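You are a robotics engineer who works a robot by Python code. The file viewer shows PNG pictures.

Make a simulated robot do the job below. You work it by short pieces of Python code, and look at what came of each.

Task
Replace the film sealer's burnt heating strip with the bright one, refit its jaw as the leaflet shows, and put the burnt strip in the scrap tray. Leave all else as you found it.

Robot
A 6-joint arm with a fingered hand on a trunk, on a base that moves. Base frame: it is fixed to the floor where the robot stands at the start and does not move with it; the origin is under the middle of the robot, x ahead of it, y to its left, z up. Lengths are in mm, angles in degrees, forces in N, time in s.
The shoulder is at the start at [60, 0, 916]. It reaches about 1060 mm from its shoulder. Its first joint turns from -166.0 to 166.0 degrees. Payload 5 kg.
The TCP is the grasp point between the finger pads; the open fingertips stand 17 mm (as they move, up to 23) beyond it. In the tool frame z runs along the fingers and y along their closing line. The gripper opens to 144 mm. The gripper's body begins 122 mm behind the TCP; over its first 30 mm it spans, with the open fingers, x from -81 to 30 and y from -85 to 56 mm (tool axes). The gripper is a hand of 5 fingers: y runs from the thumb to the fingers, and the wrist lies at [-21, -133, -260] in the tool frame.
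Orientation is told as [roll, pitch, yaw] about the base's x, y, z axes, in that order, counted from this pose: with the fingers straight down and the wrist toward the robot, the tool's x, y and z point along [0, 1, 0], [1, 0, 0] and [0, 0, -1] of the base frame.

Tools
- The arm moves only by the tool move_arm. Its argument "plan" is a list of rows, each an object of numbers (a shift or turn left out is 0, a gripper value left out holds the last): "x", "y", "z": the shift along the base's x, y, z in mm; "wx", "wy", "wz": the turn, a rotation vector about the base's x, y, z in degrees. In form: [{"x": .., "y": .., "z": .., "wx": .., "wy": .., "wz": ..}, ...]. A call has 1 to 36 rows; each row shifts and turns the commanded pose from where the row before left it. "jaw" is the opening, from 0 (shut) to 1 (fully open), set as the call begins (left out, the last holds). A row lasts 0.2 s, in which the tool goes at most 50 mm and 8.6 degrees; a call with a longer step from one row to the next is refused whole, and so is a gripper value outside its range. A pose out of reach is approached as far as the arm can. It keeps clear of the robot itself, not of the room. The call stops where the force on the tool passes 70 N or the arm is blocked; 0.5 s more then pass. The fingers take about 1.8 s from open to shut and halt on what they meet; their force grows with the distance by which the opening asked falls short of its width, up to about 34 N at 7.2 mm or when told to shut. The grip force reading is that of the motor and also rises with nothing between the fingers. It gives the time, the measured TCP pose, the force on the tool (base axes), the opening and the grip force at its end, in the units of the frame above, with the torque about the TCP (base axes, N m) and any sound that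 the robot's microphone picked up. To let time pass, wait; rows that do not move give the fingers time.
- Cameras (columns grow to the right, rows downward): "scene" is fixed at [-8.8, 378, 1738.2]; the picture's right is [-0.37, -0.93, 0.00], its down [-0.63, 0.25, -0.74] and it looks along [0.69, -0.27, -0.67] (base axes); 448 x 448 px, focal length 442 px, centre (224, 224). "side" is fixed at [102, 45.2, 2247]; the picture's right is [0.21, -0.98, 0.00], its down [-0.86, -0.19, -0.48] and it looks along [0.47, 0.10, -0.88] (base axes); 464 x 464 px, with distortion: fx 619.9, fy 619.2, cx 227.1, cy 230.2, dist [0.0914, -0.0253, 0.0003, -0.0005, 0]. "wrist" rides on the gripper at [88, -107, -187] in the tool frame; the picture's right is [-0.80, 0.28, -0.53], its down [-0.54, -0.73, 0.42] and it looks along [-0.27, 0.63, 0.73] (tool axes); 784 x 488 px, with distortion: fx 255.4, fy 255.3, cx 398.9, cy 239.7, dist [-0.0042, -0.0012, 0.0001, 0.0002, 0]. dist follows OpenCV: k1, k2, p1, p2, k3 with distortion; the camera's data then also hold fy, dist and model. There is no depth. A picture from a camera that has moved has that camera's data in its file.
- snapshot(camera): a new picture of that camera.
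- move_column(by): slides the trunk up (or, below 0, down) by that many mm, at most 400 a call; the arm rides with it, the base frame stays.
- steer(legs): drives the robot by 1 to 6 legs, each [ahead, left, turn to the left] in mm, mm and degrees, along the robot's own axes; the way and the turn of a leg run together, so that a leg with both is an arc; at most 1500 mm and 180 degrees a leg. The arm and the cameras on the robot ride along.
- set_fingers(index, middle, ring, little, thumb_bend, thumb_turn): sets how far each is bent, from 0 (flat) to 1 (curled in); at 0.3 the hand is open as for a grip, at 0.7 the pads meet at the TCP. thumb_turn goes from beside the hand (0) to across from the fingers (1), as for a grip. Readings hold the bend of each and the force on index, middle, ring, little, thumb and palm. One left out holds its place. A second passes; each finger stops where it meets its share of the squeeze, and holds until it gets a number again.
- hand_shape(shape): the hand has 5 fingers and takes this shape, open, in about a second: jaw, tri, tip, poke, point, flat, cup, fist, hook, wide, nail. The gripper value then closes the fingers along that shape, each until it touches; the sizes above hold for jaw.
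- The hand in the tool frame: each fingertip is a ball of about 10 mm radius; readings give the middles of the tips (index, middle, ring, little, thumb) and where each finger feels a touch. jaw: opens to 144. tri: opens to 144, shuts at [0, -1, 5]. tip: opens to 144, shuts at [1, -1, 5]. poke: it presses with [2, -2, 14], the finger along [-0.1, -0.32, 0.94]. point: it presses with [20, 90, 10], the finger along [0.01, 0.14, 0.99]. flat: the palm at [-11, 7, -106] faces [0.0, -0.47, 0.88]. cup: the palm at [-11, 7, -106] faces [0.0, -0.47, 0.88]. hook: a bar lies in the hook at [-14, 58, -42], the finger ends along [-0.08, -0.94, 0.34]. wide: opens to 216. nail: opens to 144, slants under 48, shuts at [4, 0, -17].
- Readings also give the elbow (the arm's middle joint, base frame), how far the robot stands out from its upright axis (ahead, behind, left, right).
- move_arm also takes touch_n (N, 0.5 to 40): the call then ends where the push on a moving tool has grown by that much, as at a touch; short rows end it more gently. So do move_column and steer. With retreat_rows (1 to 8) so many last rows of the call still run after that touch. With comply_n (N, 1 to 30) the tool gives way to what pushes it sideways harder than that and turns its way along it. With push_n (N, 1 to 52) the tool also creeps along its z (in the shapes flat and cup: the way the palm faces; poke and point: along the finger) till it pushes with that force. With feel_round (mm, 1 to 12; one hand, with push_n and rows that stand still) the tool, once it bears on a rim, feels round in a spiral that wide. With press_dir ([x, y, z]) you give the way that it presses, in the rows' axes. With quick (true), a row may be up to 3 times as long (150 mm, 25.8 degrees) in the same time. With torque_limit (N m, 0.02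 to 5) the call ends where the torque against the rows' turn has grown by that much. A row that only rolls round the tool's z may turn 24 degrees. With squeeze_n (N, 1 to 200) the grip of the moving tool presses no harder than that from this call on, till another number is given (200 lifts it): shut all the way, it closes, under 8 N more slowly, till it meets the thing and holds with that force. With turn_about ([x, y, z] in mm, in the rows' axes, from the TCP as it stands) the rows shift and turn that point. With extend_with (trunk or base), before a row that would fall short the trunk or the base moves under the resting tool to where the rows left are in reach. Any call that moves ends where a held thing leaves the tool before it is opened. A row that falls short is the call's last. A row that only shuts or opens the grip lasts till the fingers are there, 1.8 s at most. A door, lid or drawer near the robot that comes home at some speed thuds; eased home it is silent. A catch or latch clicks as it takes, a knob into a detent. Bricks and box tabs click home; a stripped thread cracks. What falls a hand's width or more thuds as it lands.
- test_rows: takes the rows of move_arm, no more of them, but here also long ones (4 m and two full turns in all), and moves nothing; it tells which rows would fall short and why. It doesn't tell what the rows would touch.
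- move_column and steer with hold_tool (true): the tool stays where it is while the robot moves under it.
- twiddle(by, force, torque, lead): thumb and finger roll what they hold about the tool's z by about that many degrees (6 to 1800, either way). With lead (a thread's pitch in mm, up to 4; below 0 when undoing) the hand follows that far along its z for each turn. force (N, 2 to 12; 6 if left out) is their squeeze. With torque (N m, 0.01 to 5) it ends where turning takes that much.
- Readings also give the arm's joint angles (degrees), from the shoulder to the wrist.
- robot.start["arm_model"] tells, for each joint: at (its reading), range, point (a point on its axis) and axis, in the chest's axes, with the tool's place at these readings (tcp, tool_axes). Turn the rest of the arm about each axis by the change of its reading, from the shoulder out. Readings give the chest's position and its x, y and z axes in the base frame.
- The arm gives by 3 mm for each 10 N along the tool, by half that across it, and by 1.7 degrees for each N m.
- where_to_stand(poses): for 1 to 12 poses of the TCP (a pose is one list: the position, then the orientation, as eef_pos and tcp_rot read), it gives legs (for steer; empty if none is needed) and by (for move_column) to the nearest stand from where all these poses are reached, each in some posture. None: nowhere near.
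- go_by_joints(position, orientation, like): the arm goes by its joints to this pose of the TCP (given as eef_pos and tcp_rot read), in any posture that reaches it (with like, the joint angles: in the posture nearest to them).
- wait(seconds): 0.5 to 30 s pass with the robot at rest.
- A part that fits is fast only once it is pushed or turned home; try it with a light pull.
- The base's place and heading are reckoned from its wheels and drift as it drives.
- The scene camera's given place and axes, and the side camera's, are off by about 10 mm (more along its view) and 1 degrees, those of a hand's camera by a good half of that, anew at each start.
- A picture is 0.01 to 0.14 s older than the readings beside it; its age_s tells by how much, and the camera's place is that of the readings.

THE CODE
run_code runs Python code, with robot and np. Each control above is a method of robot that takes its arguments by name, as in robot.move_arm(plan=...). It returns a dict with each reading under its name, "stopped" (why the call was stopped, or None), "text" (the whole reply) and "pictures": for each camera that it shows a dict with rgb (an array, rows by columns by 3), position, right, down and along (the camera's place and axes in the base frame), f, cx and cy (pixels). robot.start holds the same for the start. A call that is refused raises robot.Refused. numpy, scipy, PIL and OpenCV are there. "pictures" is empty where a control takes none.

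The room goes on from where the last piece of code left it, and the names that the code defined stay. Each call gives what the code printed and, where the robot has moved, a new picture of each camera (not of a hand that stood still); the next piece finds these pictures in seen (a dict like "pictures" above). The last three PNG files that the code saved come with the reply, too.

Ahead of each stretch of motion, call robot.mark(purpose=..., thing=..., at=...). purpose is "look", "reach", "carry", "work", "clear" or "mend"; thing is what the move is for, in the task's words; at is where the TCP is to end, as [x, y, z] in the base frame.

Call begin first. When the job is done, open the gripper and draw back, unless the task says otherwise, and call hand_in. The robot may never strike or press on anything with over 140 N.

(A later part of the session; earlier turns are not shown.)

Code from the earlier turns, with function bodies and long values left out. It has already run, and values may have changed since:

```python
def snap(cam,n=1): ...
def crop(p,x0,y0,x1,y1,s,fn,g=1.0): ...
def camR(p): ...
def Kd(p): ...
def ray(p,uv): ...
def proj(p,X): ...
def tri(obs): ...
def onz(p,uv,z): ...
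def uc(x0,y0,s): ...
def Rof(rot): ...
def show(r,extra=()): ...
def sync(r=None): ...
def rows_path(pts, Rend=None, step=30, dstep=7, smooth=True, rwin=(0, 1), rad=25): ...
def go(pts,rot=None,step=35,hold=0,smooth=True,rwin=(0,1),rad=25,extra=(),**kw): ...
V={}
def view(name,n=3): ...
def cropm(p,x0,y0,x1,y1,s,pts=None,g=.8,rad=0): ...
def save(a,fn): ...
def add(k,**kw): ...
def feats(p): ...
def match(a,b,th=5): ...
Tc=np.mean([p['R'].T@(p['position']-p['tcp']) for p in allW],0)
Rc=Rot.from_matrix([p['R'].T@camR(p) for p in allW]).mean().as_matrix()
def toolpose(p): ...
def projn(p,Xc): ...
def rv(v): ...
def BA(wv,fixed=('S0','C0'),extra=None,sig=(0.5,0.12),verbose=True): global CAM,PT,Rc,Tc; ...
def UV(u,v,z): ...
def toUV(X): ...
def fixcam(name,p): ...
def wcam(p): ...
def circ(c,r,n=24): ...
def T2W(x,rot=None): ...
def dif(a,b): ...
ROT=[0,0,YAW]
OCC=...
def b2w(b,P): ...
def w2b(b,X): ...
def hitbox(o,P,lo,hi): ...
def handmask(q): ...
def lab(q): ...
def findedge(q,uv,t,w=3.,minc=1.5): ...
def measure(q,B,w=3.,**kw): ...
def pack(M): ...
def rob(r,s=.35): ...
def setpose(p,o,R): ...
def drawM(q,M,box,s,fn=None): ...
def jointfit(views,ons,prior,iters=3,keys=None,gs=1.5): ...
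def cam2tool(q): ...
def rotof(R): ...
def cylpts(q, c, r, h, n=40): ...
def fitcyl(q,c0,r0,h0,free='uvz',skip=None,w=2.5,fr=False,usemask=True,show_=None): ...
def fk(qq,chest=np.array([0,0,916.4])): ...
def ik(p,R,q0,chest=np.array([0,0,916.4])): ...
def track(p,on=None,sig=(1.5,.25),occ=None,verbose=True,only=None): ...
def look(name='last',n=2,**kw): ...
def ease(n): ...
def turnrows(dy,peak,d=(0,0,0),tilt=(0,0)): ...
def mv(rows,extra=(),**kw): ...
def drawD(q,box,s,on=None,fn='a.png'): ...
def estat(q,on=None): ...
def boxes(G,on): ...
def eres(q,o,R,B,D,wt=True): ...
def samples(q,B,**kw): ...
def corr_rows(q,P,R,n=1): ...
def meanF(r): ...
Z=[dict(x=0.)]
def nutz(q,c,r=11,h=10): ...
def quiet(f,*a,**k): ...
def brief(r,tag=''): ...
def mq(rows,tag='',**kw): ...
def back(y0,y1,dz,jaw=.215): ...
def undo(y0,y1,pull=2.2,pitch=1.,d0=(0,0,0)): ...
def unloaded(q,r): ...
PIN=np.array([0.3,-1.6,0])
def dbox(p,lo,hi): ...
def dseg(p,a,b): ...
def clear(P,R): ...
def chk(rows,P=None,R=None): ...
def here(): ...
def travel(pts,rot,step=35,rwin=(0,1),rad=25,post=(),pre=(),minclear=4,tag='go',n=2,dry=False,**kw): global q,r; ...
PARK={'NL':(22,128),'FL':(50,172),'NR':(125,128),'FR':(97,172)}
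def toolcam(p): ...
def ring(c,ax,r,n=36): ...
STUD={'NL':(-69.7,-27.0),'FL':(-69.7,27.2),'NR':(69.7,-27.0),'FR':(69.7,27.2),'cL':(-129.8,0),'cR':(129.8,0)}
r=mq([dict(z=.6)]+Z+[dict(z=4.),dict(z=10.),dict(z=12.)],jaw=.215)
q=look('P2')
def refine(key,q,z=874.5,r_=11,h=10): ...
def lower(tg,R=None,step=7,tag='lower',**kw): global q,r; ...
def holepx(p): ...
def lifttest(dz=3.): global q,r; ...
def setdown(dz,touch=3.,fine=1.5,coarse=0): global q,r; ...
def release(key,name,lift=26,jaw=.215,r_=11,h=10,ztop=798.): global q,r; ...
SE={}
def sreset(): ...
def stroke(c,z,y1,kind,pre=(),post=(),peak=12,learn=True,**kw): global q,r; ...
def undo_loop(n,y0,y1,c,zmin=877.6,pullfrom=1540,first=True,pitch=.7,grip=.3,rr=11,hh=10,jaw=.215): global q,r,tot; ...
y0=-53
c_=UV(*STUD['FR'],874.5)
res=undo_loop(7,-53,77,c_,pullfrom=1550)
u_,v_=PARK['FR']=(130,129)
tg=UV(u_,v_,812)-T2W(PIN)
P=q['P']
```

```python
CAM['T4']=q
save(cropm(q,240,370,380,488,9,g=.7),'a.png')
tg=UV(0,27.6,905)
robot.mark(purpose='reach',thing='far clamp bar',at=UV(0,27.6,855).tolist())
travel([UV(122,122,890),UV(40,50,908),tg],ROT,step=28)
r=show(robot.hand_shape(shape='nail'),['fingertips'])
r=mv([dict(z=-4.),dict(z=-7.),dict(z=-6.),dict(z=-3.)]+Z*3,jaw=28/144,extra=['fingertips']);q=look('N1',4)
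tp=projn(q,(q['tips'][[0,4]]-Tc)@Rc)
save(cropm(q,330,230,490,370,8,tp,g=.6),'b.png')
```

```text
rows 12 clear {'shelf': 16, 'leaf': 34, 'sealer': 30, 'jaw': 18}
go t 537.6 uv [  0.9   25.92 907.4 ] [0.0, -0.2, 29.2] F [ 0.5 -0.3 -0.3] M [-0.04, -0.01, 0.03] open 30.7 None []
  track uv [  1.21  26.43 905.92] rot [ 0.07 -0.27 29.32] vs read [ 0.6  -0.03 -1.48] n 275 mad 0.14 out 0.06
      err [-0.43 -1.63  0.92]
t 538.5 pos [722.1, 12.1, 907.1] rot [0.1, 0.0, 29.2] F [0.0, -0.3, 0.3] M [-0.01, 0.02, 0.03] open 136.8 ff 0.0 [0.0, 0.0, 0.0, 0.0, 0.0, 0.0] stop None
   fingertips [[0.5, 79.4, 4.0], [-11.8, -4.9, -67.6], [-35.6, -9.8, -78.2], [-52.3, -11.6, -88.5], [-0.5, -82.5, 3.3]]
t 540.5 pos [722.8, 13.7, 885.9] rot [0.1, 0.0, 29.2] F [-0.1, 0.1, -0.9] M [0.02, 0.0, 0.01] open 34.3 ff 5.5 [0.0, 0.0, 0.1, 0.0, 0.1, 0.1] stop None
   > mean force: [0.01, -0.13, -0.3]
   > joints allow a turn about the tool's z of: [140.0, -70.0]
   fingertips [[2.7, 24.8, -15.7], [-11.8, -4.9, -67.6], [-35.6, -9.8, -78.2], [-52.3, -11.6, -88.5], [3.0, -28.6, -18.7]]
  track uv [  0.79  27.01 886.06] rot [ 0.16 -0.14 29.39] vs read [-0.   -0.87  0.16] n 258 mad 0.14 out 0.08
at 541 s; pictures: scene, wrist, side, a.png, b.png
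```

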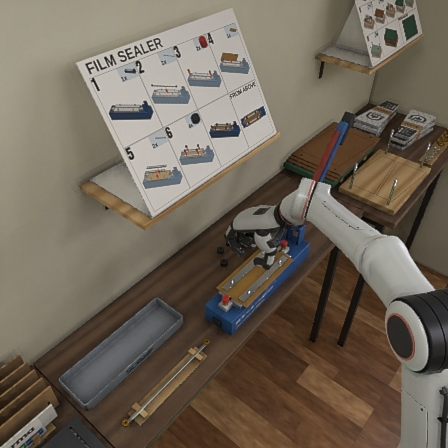

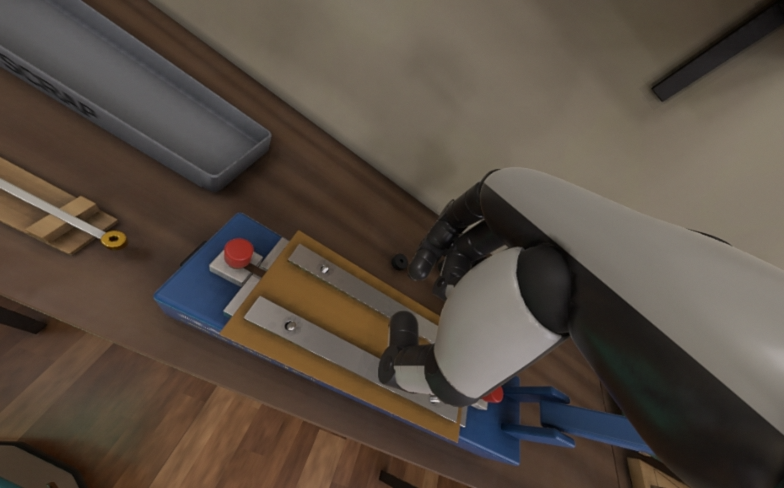

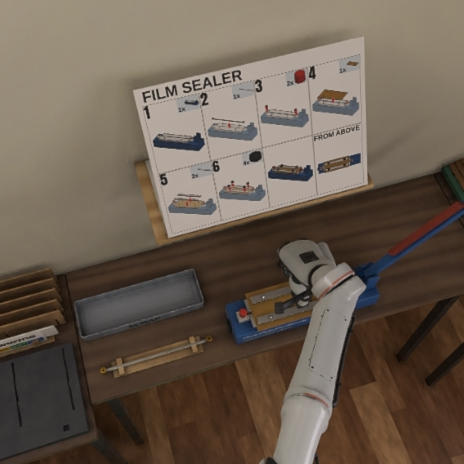

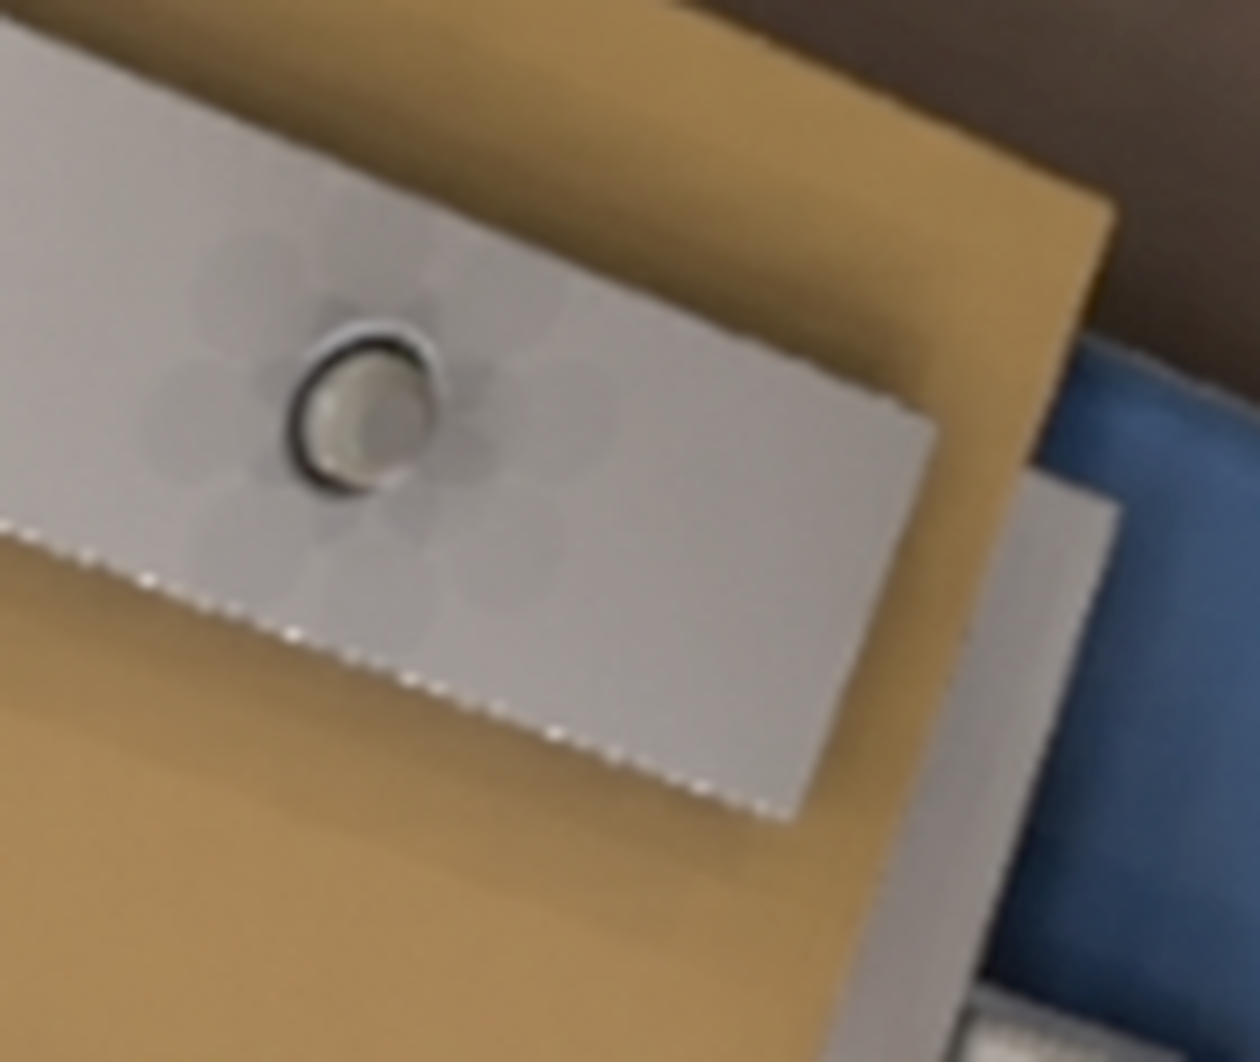

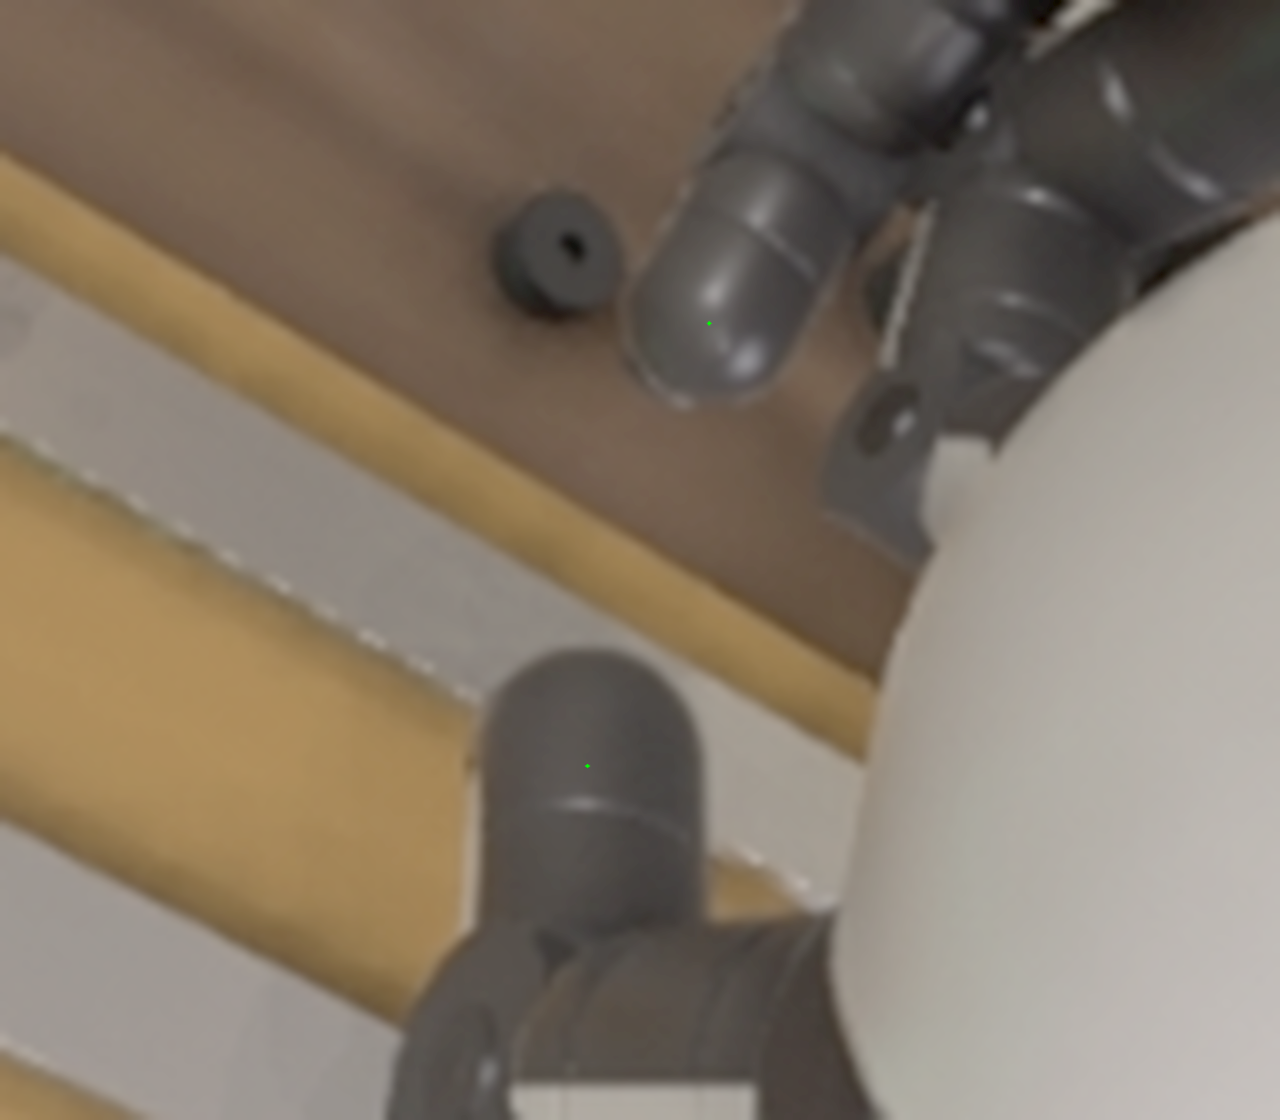

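```python
g4=uc(240,370,9);g1=uc(0,250,5)
for nm,cam,px in (('R far',CAM['T4'],g4(938,428)),('R near',CAM['T4'],g4(792,823)),('hole',CAM['T4'],g4(362,408)),('hole l',CAM['T4'],g4(287,425)),('hole r',CAM['T4'],g4(441,395)),('L far',CAM['P1'],g1(783,416)),('L near',CAM['P1'],g1(574,647))):
    print(nm,toUV(onz(cam,px,858.3)))
print('cover corners',toUV(onz(CAM['T4'],g4(1117,203),855)),toUV(onz(CAM['P1'],g1(836,239),855)),'jaw',toUV(onz(CAM['T4'],g4(1122,507),854)),toUV(onz(CAM['P1'],g1(604,345),854)))
NPIN=np.array([3.3,-1.3,0])
tg=UV(0.1,27.7,856)-T2W(NPIN)
lower(tg,Rof(ROT),step=10,touch_n=3)
print(r['fingertips'],r['opening'])
tp=projn(q,(q['tips'][[0,4]]-Tc)@Rc)
save(cropm(q,330,230,490,370,8,tp,g=.6),'b.png')
```

```text
R far [100.97  36.71 858.3 ]
R near [100.98  18.78 858.3 ]
hole [ 70.73  27.95 858.3 ]
hole l [ 67.69  26.22 858.3 ]
hole r [ 74.14  29.65 858.3 ]
L far [-99.87  36.93 858.3 ]
L near [-99.67  18.75 858.3 ]
cover corners [108.37  51.07 855.  ] [-107.52   50.74  855.  ] jaw [115.64  36.92 854.  ] [-114.82   36.69  854.  ]
lower t 542.3 uv [  2.94  28.34 856.1 ] [0.2, 0.1, 29.2] F [-0.1 -0.4  0.1] M [-0.02, 0.03, 0.01] open 26.8 None []
      err [-0.61  0.05 -0.86]
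[[2.9, 23.6, -15.7], [-13.0, -6.3, -66.3], [-34.6, -9.8, -79.0], [-52.3, -11.6, -88.5], [3.0, -24.7, -17.5]] 26.8
at 542 s; pictures: scene, wrist, side, b.png
```

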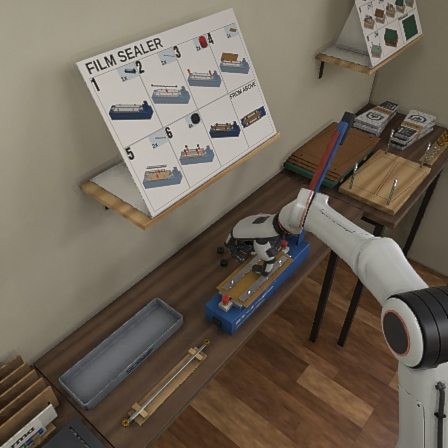

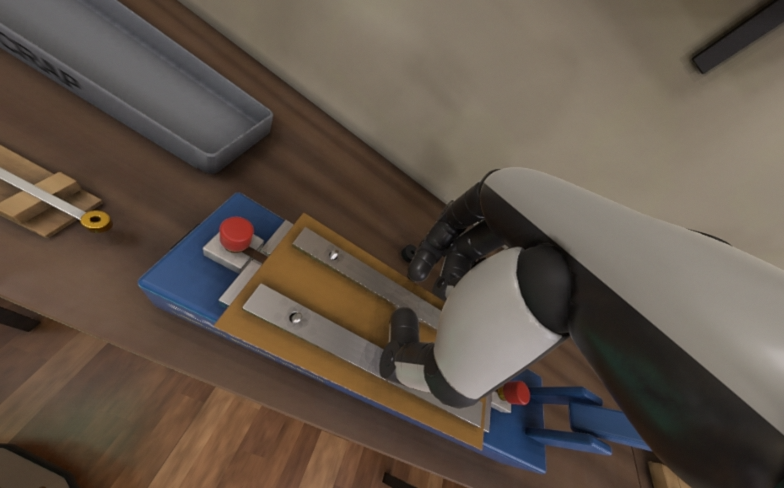

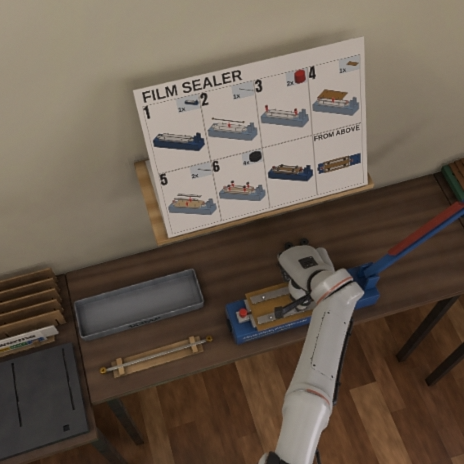

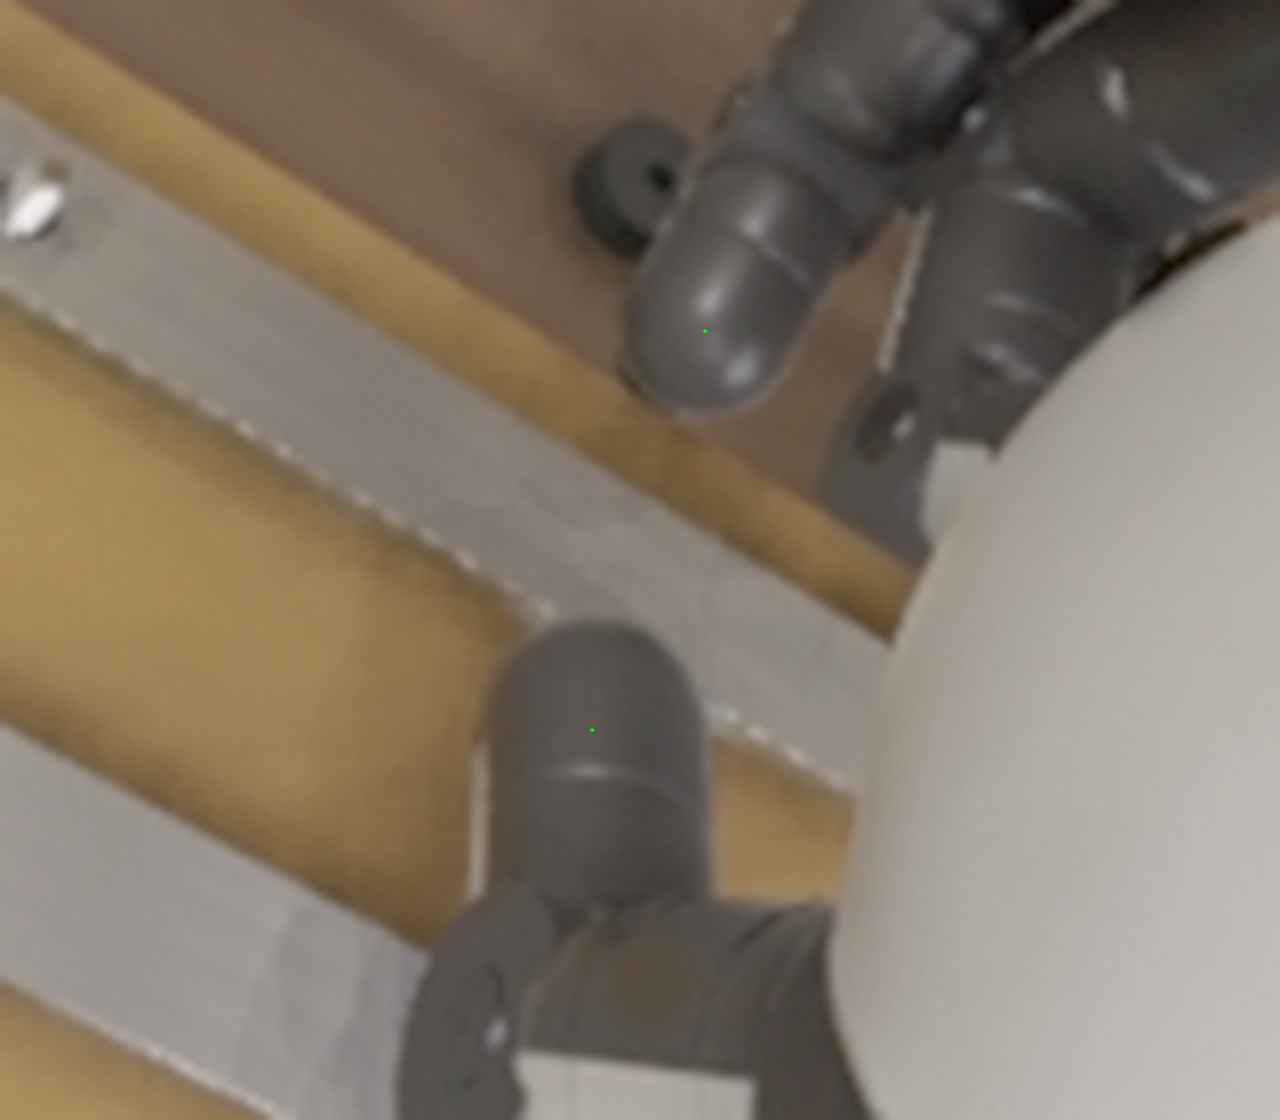

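```python
d=UV(0.7,-1.3,0)-UV(0,0,0)
r=mq([dict(x=float(d[0]),y=float(d[1]),z=-2.5)]+[dict(z=-1.2)]*6,'down',touch_n=2.5);q=look();print(r.get('touch'),r['finger forces'],r['fingertips'])
tp=projn(q,(q['tips'][[0,4]]-Tc)@Rc)
save(cropm(q,330,230,490,370,8,tp,g=.6),'a.png')
```

```text
down t 544.4 uv [  3.23  27.83 849.6 ] [0.2, -0.1, 29.2] F [0.  0.3 1.1] M [0.01, 0.0, 0.01] open 28.1 stopped in row 7: the force on the tool changed by as much as was asked; the commanded pose now lies on the row's line, as far along as the tool got ["stopped in row 7: the force on the tool changed by as much as was asked; the commanded pose now lies on the row's line, as far along as the tool got"]
  track uv [  4.33  27.95 848.98] rot [ 0.25 -0.12 29.35] vs read [ 0.65 -0.9  -0.62] n 212 mad 0.11 out 0.08
[[9.0, 19.4, -4.7], None, None, None, None] [0.4, 0.1, 0.0, 0.1, 0.0, 0.0] [[3.0, 24.9, -15.8], [-13.0, -6.3, -66.3], [-34.6, -9.8, -79.0], [-52.3, -11.6, -88.5], [3.0, -24.7, -17.5]]
at 544 s; pictures: scene, wrist, side, a.png
```

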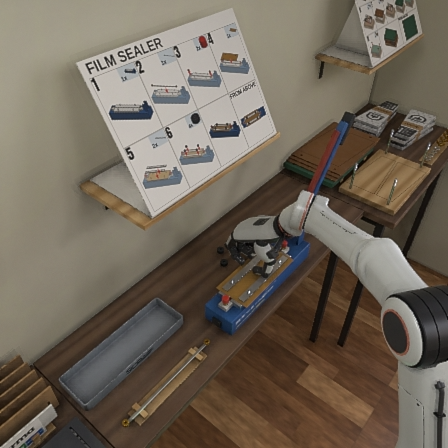

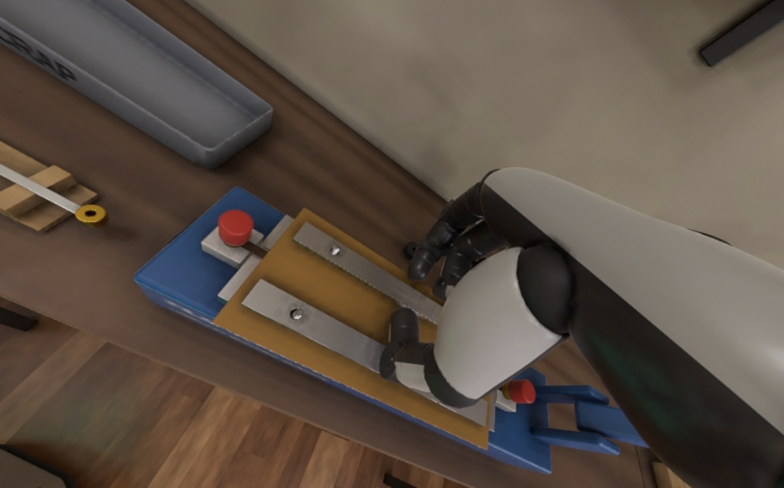

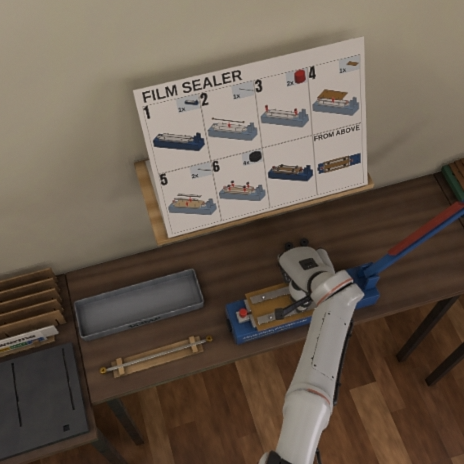

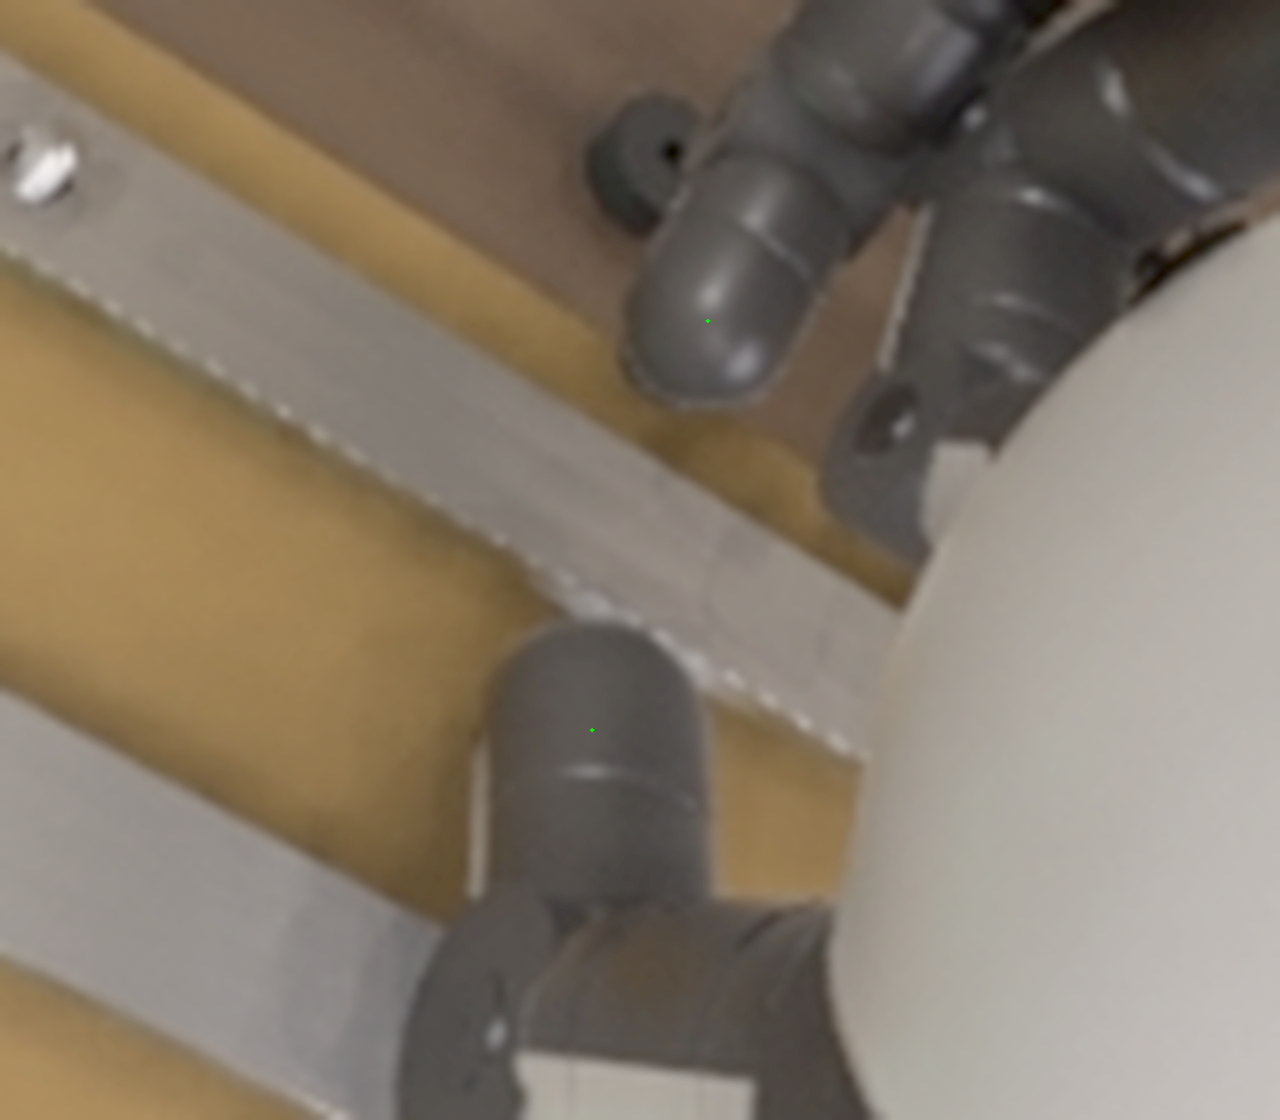

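```python
r=mv(Z*2,push_n=3,extra=['fingertips'])
r=mv(Z*4,jaw=0,squeeze_n=6,push_n=3,extra=['fingertips']);q=look()
tp=projn(q,(q['tips'][[0,4]]-Tc)@Rc)
save(cropm(q,280,200,500,400,6,tp,g=.6),'a.png')
```

```text
t 545.2 pos [725.3, 10.9, 848.9] rot [0.2, -0.2, 29.2] F [0.5, -0.8, 3.1] M [0.05, -0.05, -0.02] open 28.5 ff 0.1 [3.5, 0.0, 0.1, 0.0, 0.0, 0.1] stop None
   > mean force: [-0.05, -0.4, 1.91]
   > touch: [[8.1, 17.8, -6.3], -, -, -, -]
   > joints allow a turn about the tool's z of: [20.0, -80.0]
   fingertips [[3.4, 24.0, -15.8], [-13.0, -6.3, -66.3], [-34.6, -9.8, -79.0], [-52.3, -11.6, -88.5], [3.0, -24.7, -17.5]]
t 547.3 pos [725.2, 10.6, 849.4] rot [0.2, -0.1, 29.2] F [0.9, 1.1, 5.3] M [0.01, 0.02, -0.04] open 10.7 ff 6.2 [8.1, 0.0, 0.0, 0.0, 5.8, 0.0] stop None
   > mean force: [1.04, 0.8, 3.8]
   > touch: [[2.3, 8.0, -8.1], -, -, -, [-2.0, -9.7, -6.9]]
   > joints allow a turn about the tool's z of: [20.0, -80.0]
   fingertips [[2.8, 15.0, -16.4], [-11.5, -4.8, -80.2], [-36.0, -8.7, -90.4], [-52.3, -8.7, -97.2], [1.8, -17.8, -18.4]]
  track uv [  4.06  28.62 849.02] rot [ 0.28  0.01 29.29] vs read [ 0.6   0.15 -0.38] n 213 mad 0.19 out 0.12
at 547 s; pictures: scene, wrist, side, a.png
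```

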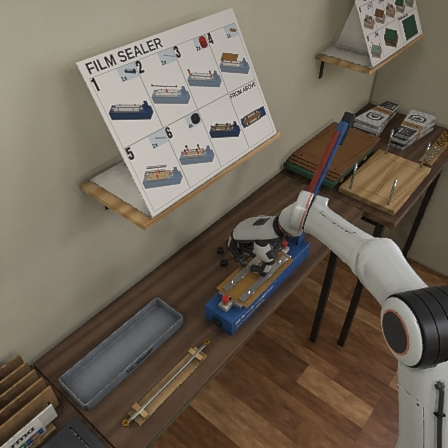

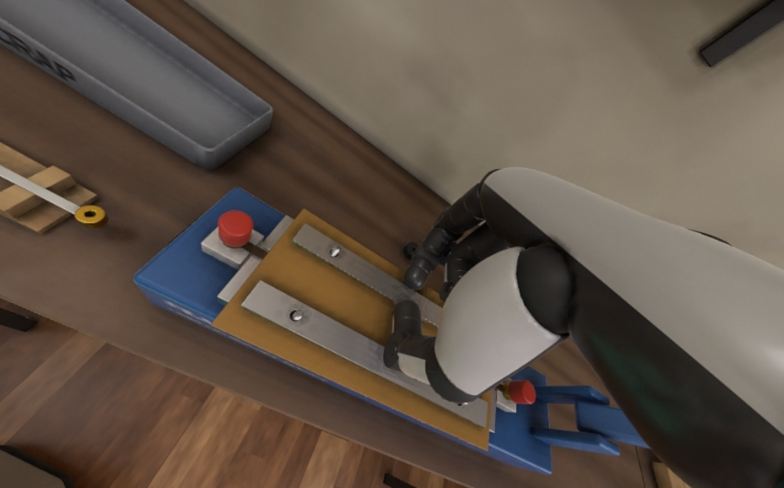

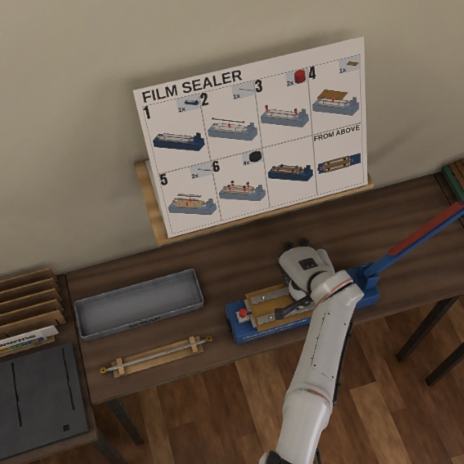

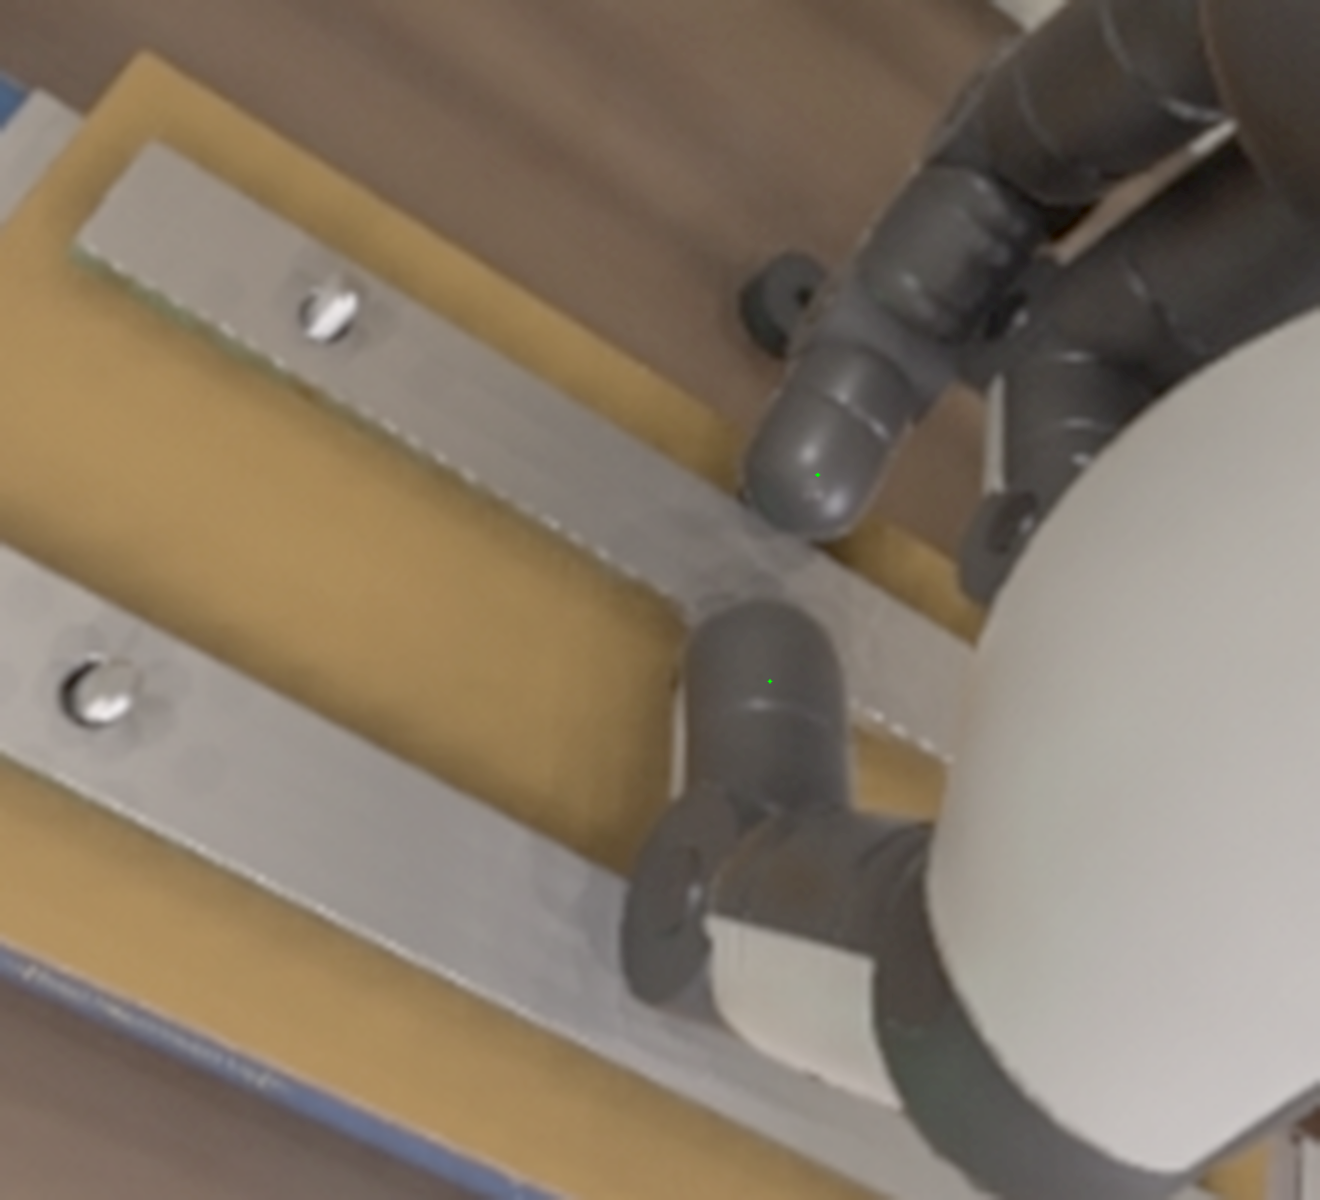

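```python
PARKB={'F':(-98,172),'N':(-98,128)}
robot.mark(purpose='carry',thing='far clamp bar',at=(UV(*PARKB['F'],776)-T2W(NPIN)).tolist())
r=mv([dict(z=3.),dict(z=5.),dict(z=7.),dict(z=7.),dict(z=4.)],extra=['fingertips']);ON={'cover','barN'}
OCC['held']=([-105,15,870],[105,42,890]);q=look('B1',4)
save(cropm(q,200,180,540,450,4,g=.6),'a.png')
C1=fixcam('C0',snap('scene',3));save(cropm(C1,205,230,305,320,10),'b.png')
```

```text
t 548.8 pos [725.0, 10.0, 873.4] rot [0.2, 0.0, 29.2] F [-1.1, 1.1, -0.3] M [-0.02, -0.02, 0.01] open 9.9 ff 6.1 [5.1, 0.0, 0.0, 0.0, 5.0, 0.0] stop None
   > touch: [[-2.9, 7.4, -7.2], -, -, -, [-2.1, -10.7, -6.4]]
   > joints allow a turn about the tool's z of: [150.0, -70.0]
   fingertips [[4.1, 15.2, -14.4], [-11.9, -3.0, -84.4], [-35.0, -7.2, -93.0], [-52.1, -7.9, -101.0], [2.8, -19.3, -16.8]]
  track uv [  4.04  28.31 873.23] rot [ 0.19 -0.01 29.35] vs read [ 0.52  0.63 -0.17] n 199 mad 0.13 out 0.11
at 549 s; pictures: scene, wrist, side, a.png, b.png
```

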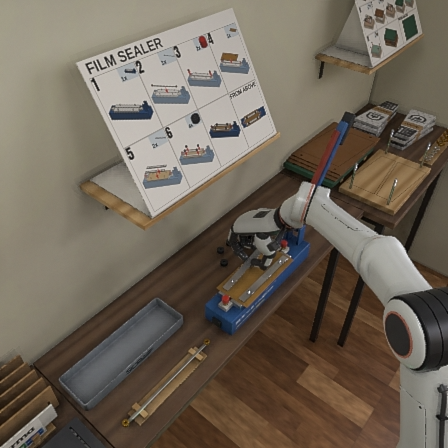

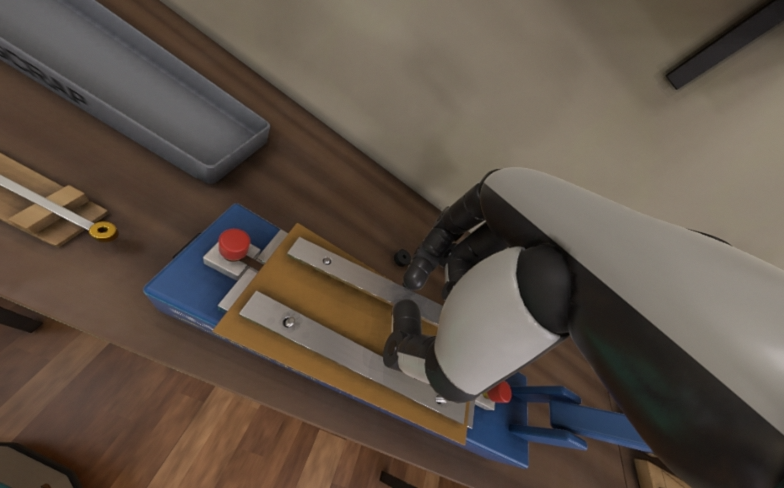

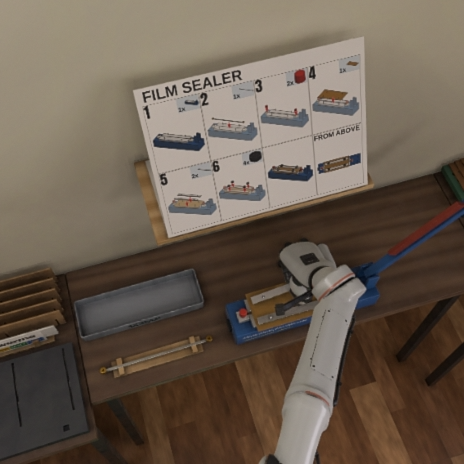

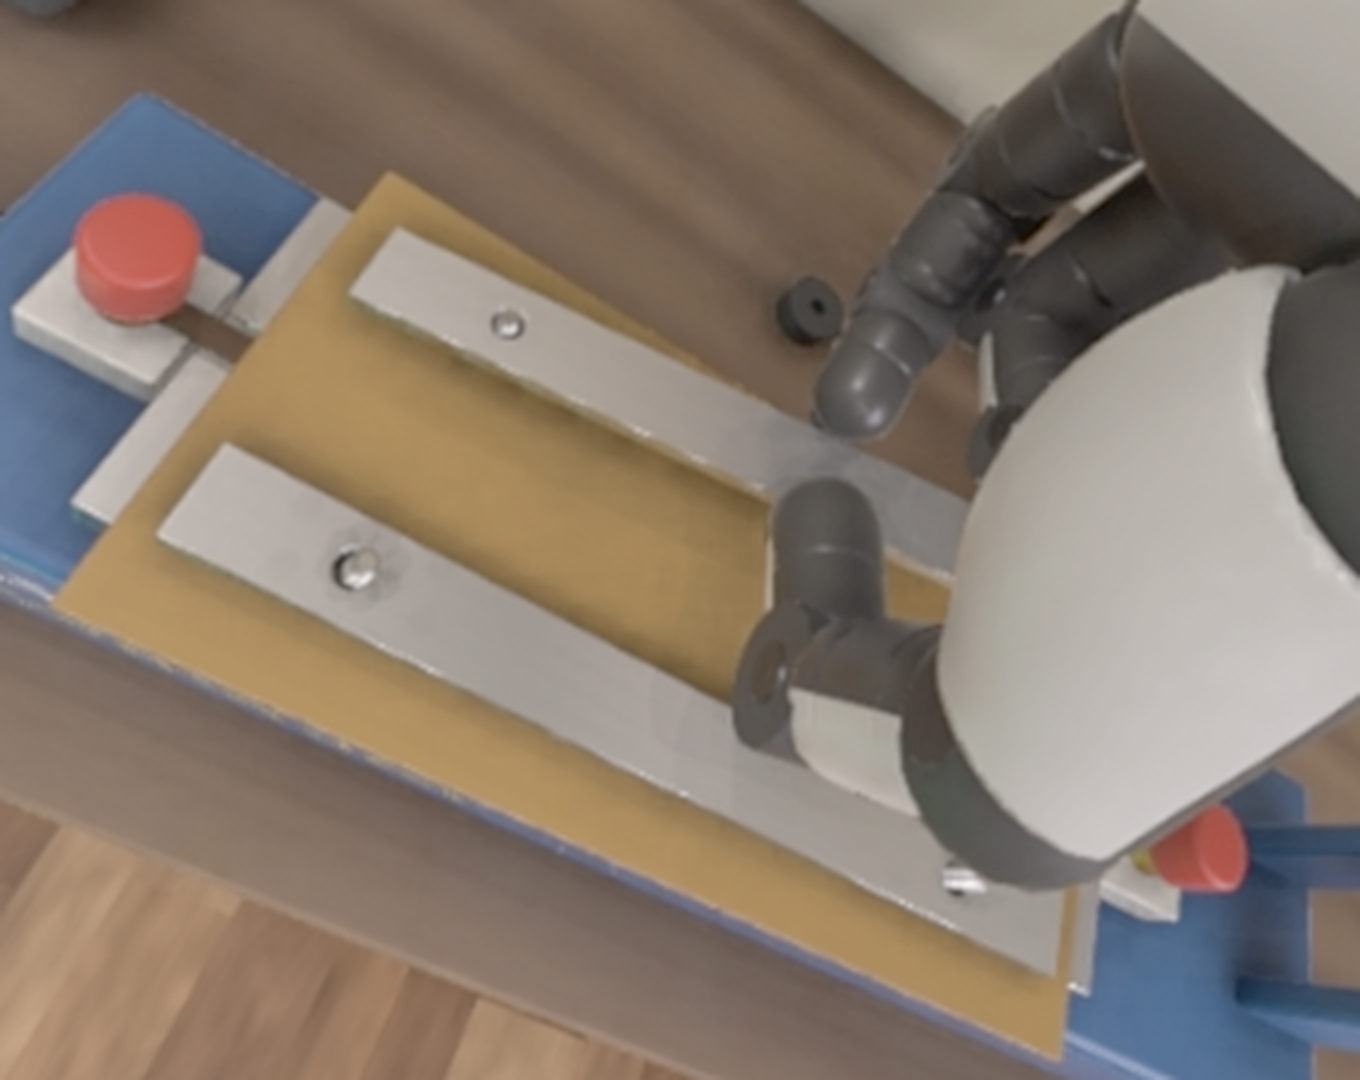

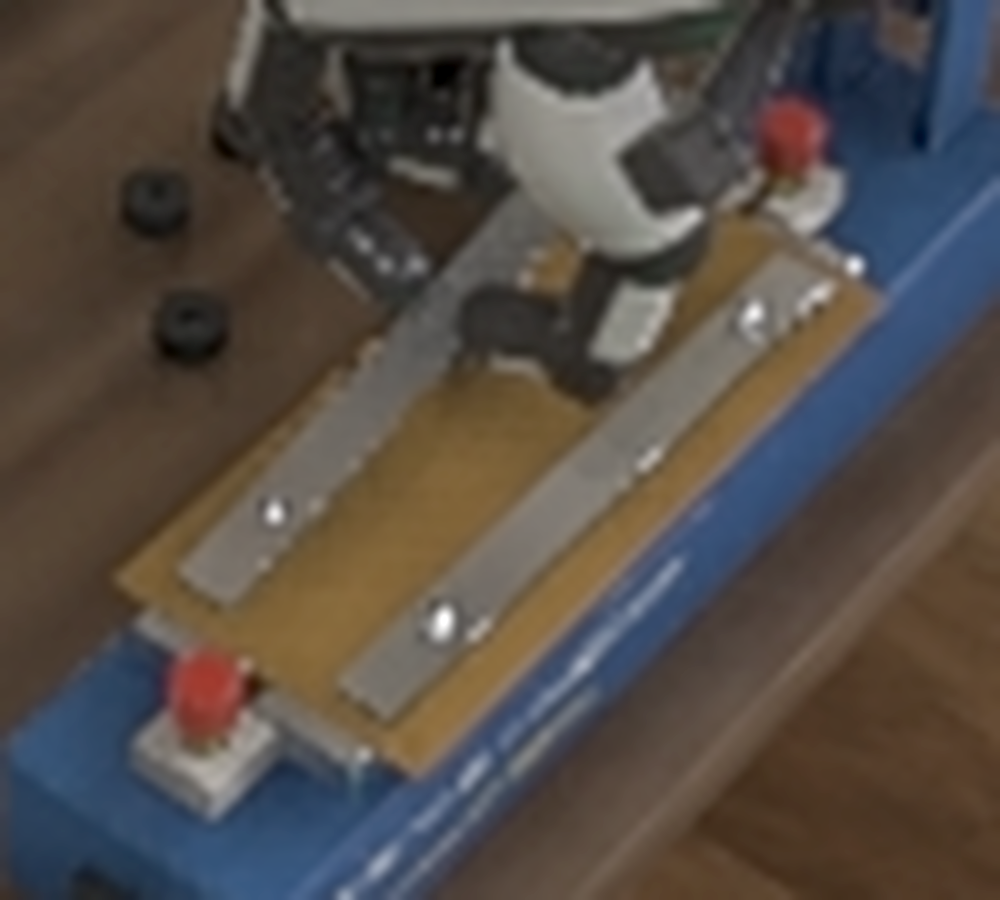

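```python
robot.mark(purpose='mend',thing='far clamp bar',at=(UV(-1.5,28.6,849)).tolist())
r=mv([dict(z=-4.)]*4+[dict(z=-2.)]*4,touch_n=3,extra=['fingertips']);ON={'cover','barN','barF'};OCC.pop('held');q=look('B2',3)
save(cropm(q,200,180,540,450,4,g=.6),'a.png')
C1=fixcam('C0',snap('scene',3));save(cropm(C1,205,230,305,320,10),'b.png')
```

```text
t 550.5 pos [723.2, 8.7, 857.9] rot [0.2, 0.0, 29.2] F [0.1, -1.0, 0.5] M [0.01, -0.02, -0.04] open 10.2 ff 6.0 [5.4, 0.0, 0.1, 0.1, 4.9, 0.0] stop stopped in row 6: the force on the tool changed by as much as was asked; the commanded pose now lies on the row's line, as far along as the tool got
   > touch: [[-0.2, 6.8, -8.4], -, -, -, [-1.4, -10.7, -6.8]]
   > joints allow a turn about the tool's z of: [150.0, -80.0]
   > stopped in row 6: the force on the tool changed by as much as was asked; the commanded pose now lies on the row's line, as far along as the tool got
   fingertips [[4.2, 13.3, -16.4], [-11.9, -3.0, -84.4], [-35.0, -7.2, -93.0], [-52.1, -7.9, -101.0], [2.7, -19.2, -17.6]]
  track uv [  4.25  27.39 858.55] rot [ 0.24  0.01 29.33] vs read [1.62 1.29 0.65] n 222 mad 0.14 out 0.09
at 556 s; pictures: scene, wrist, side, a.png, b.png
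```

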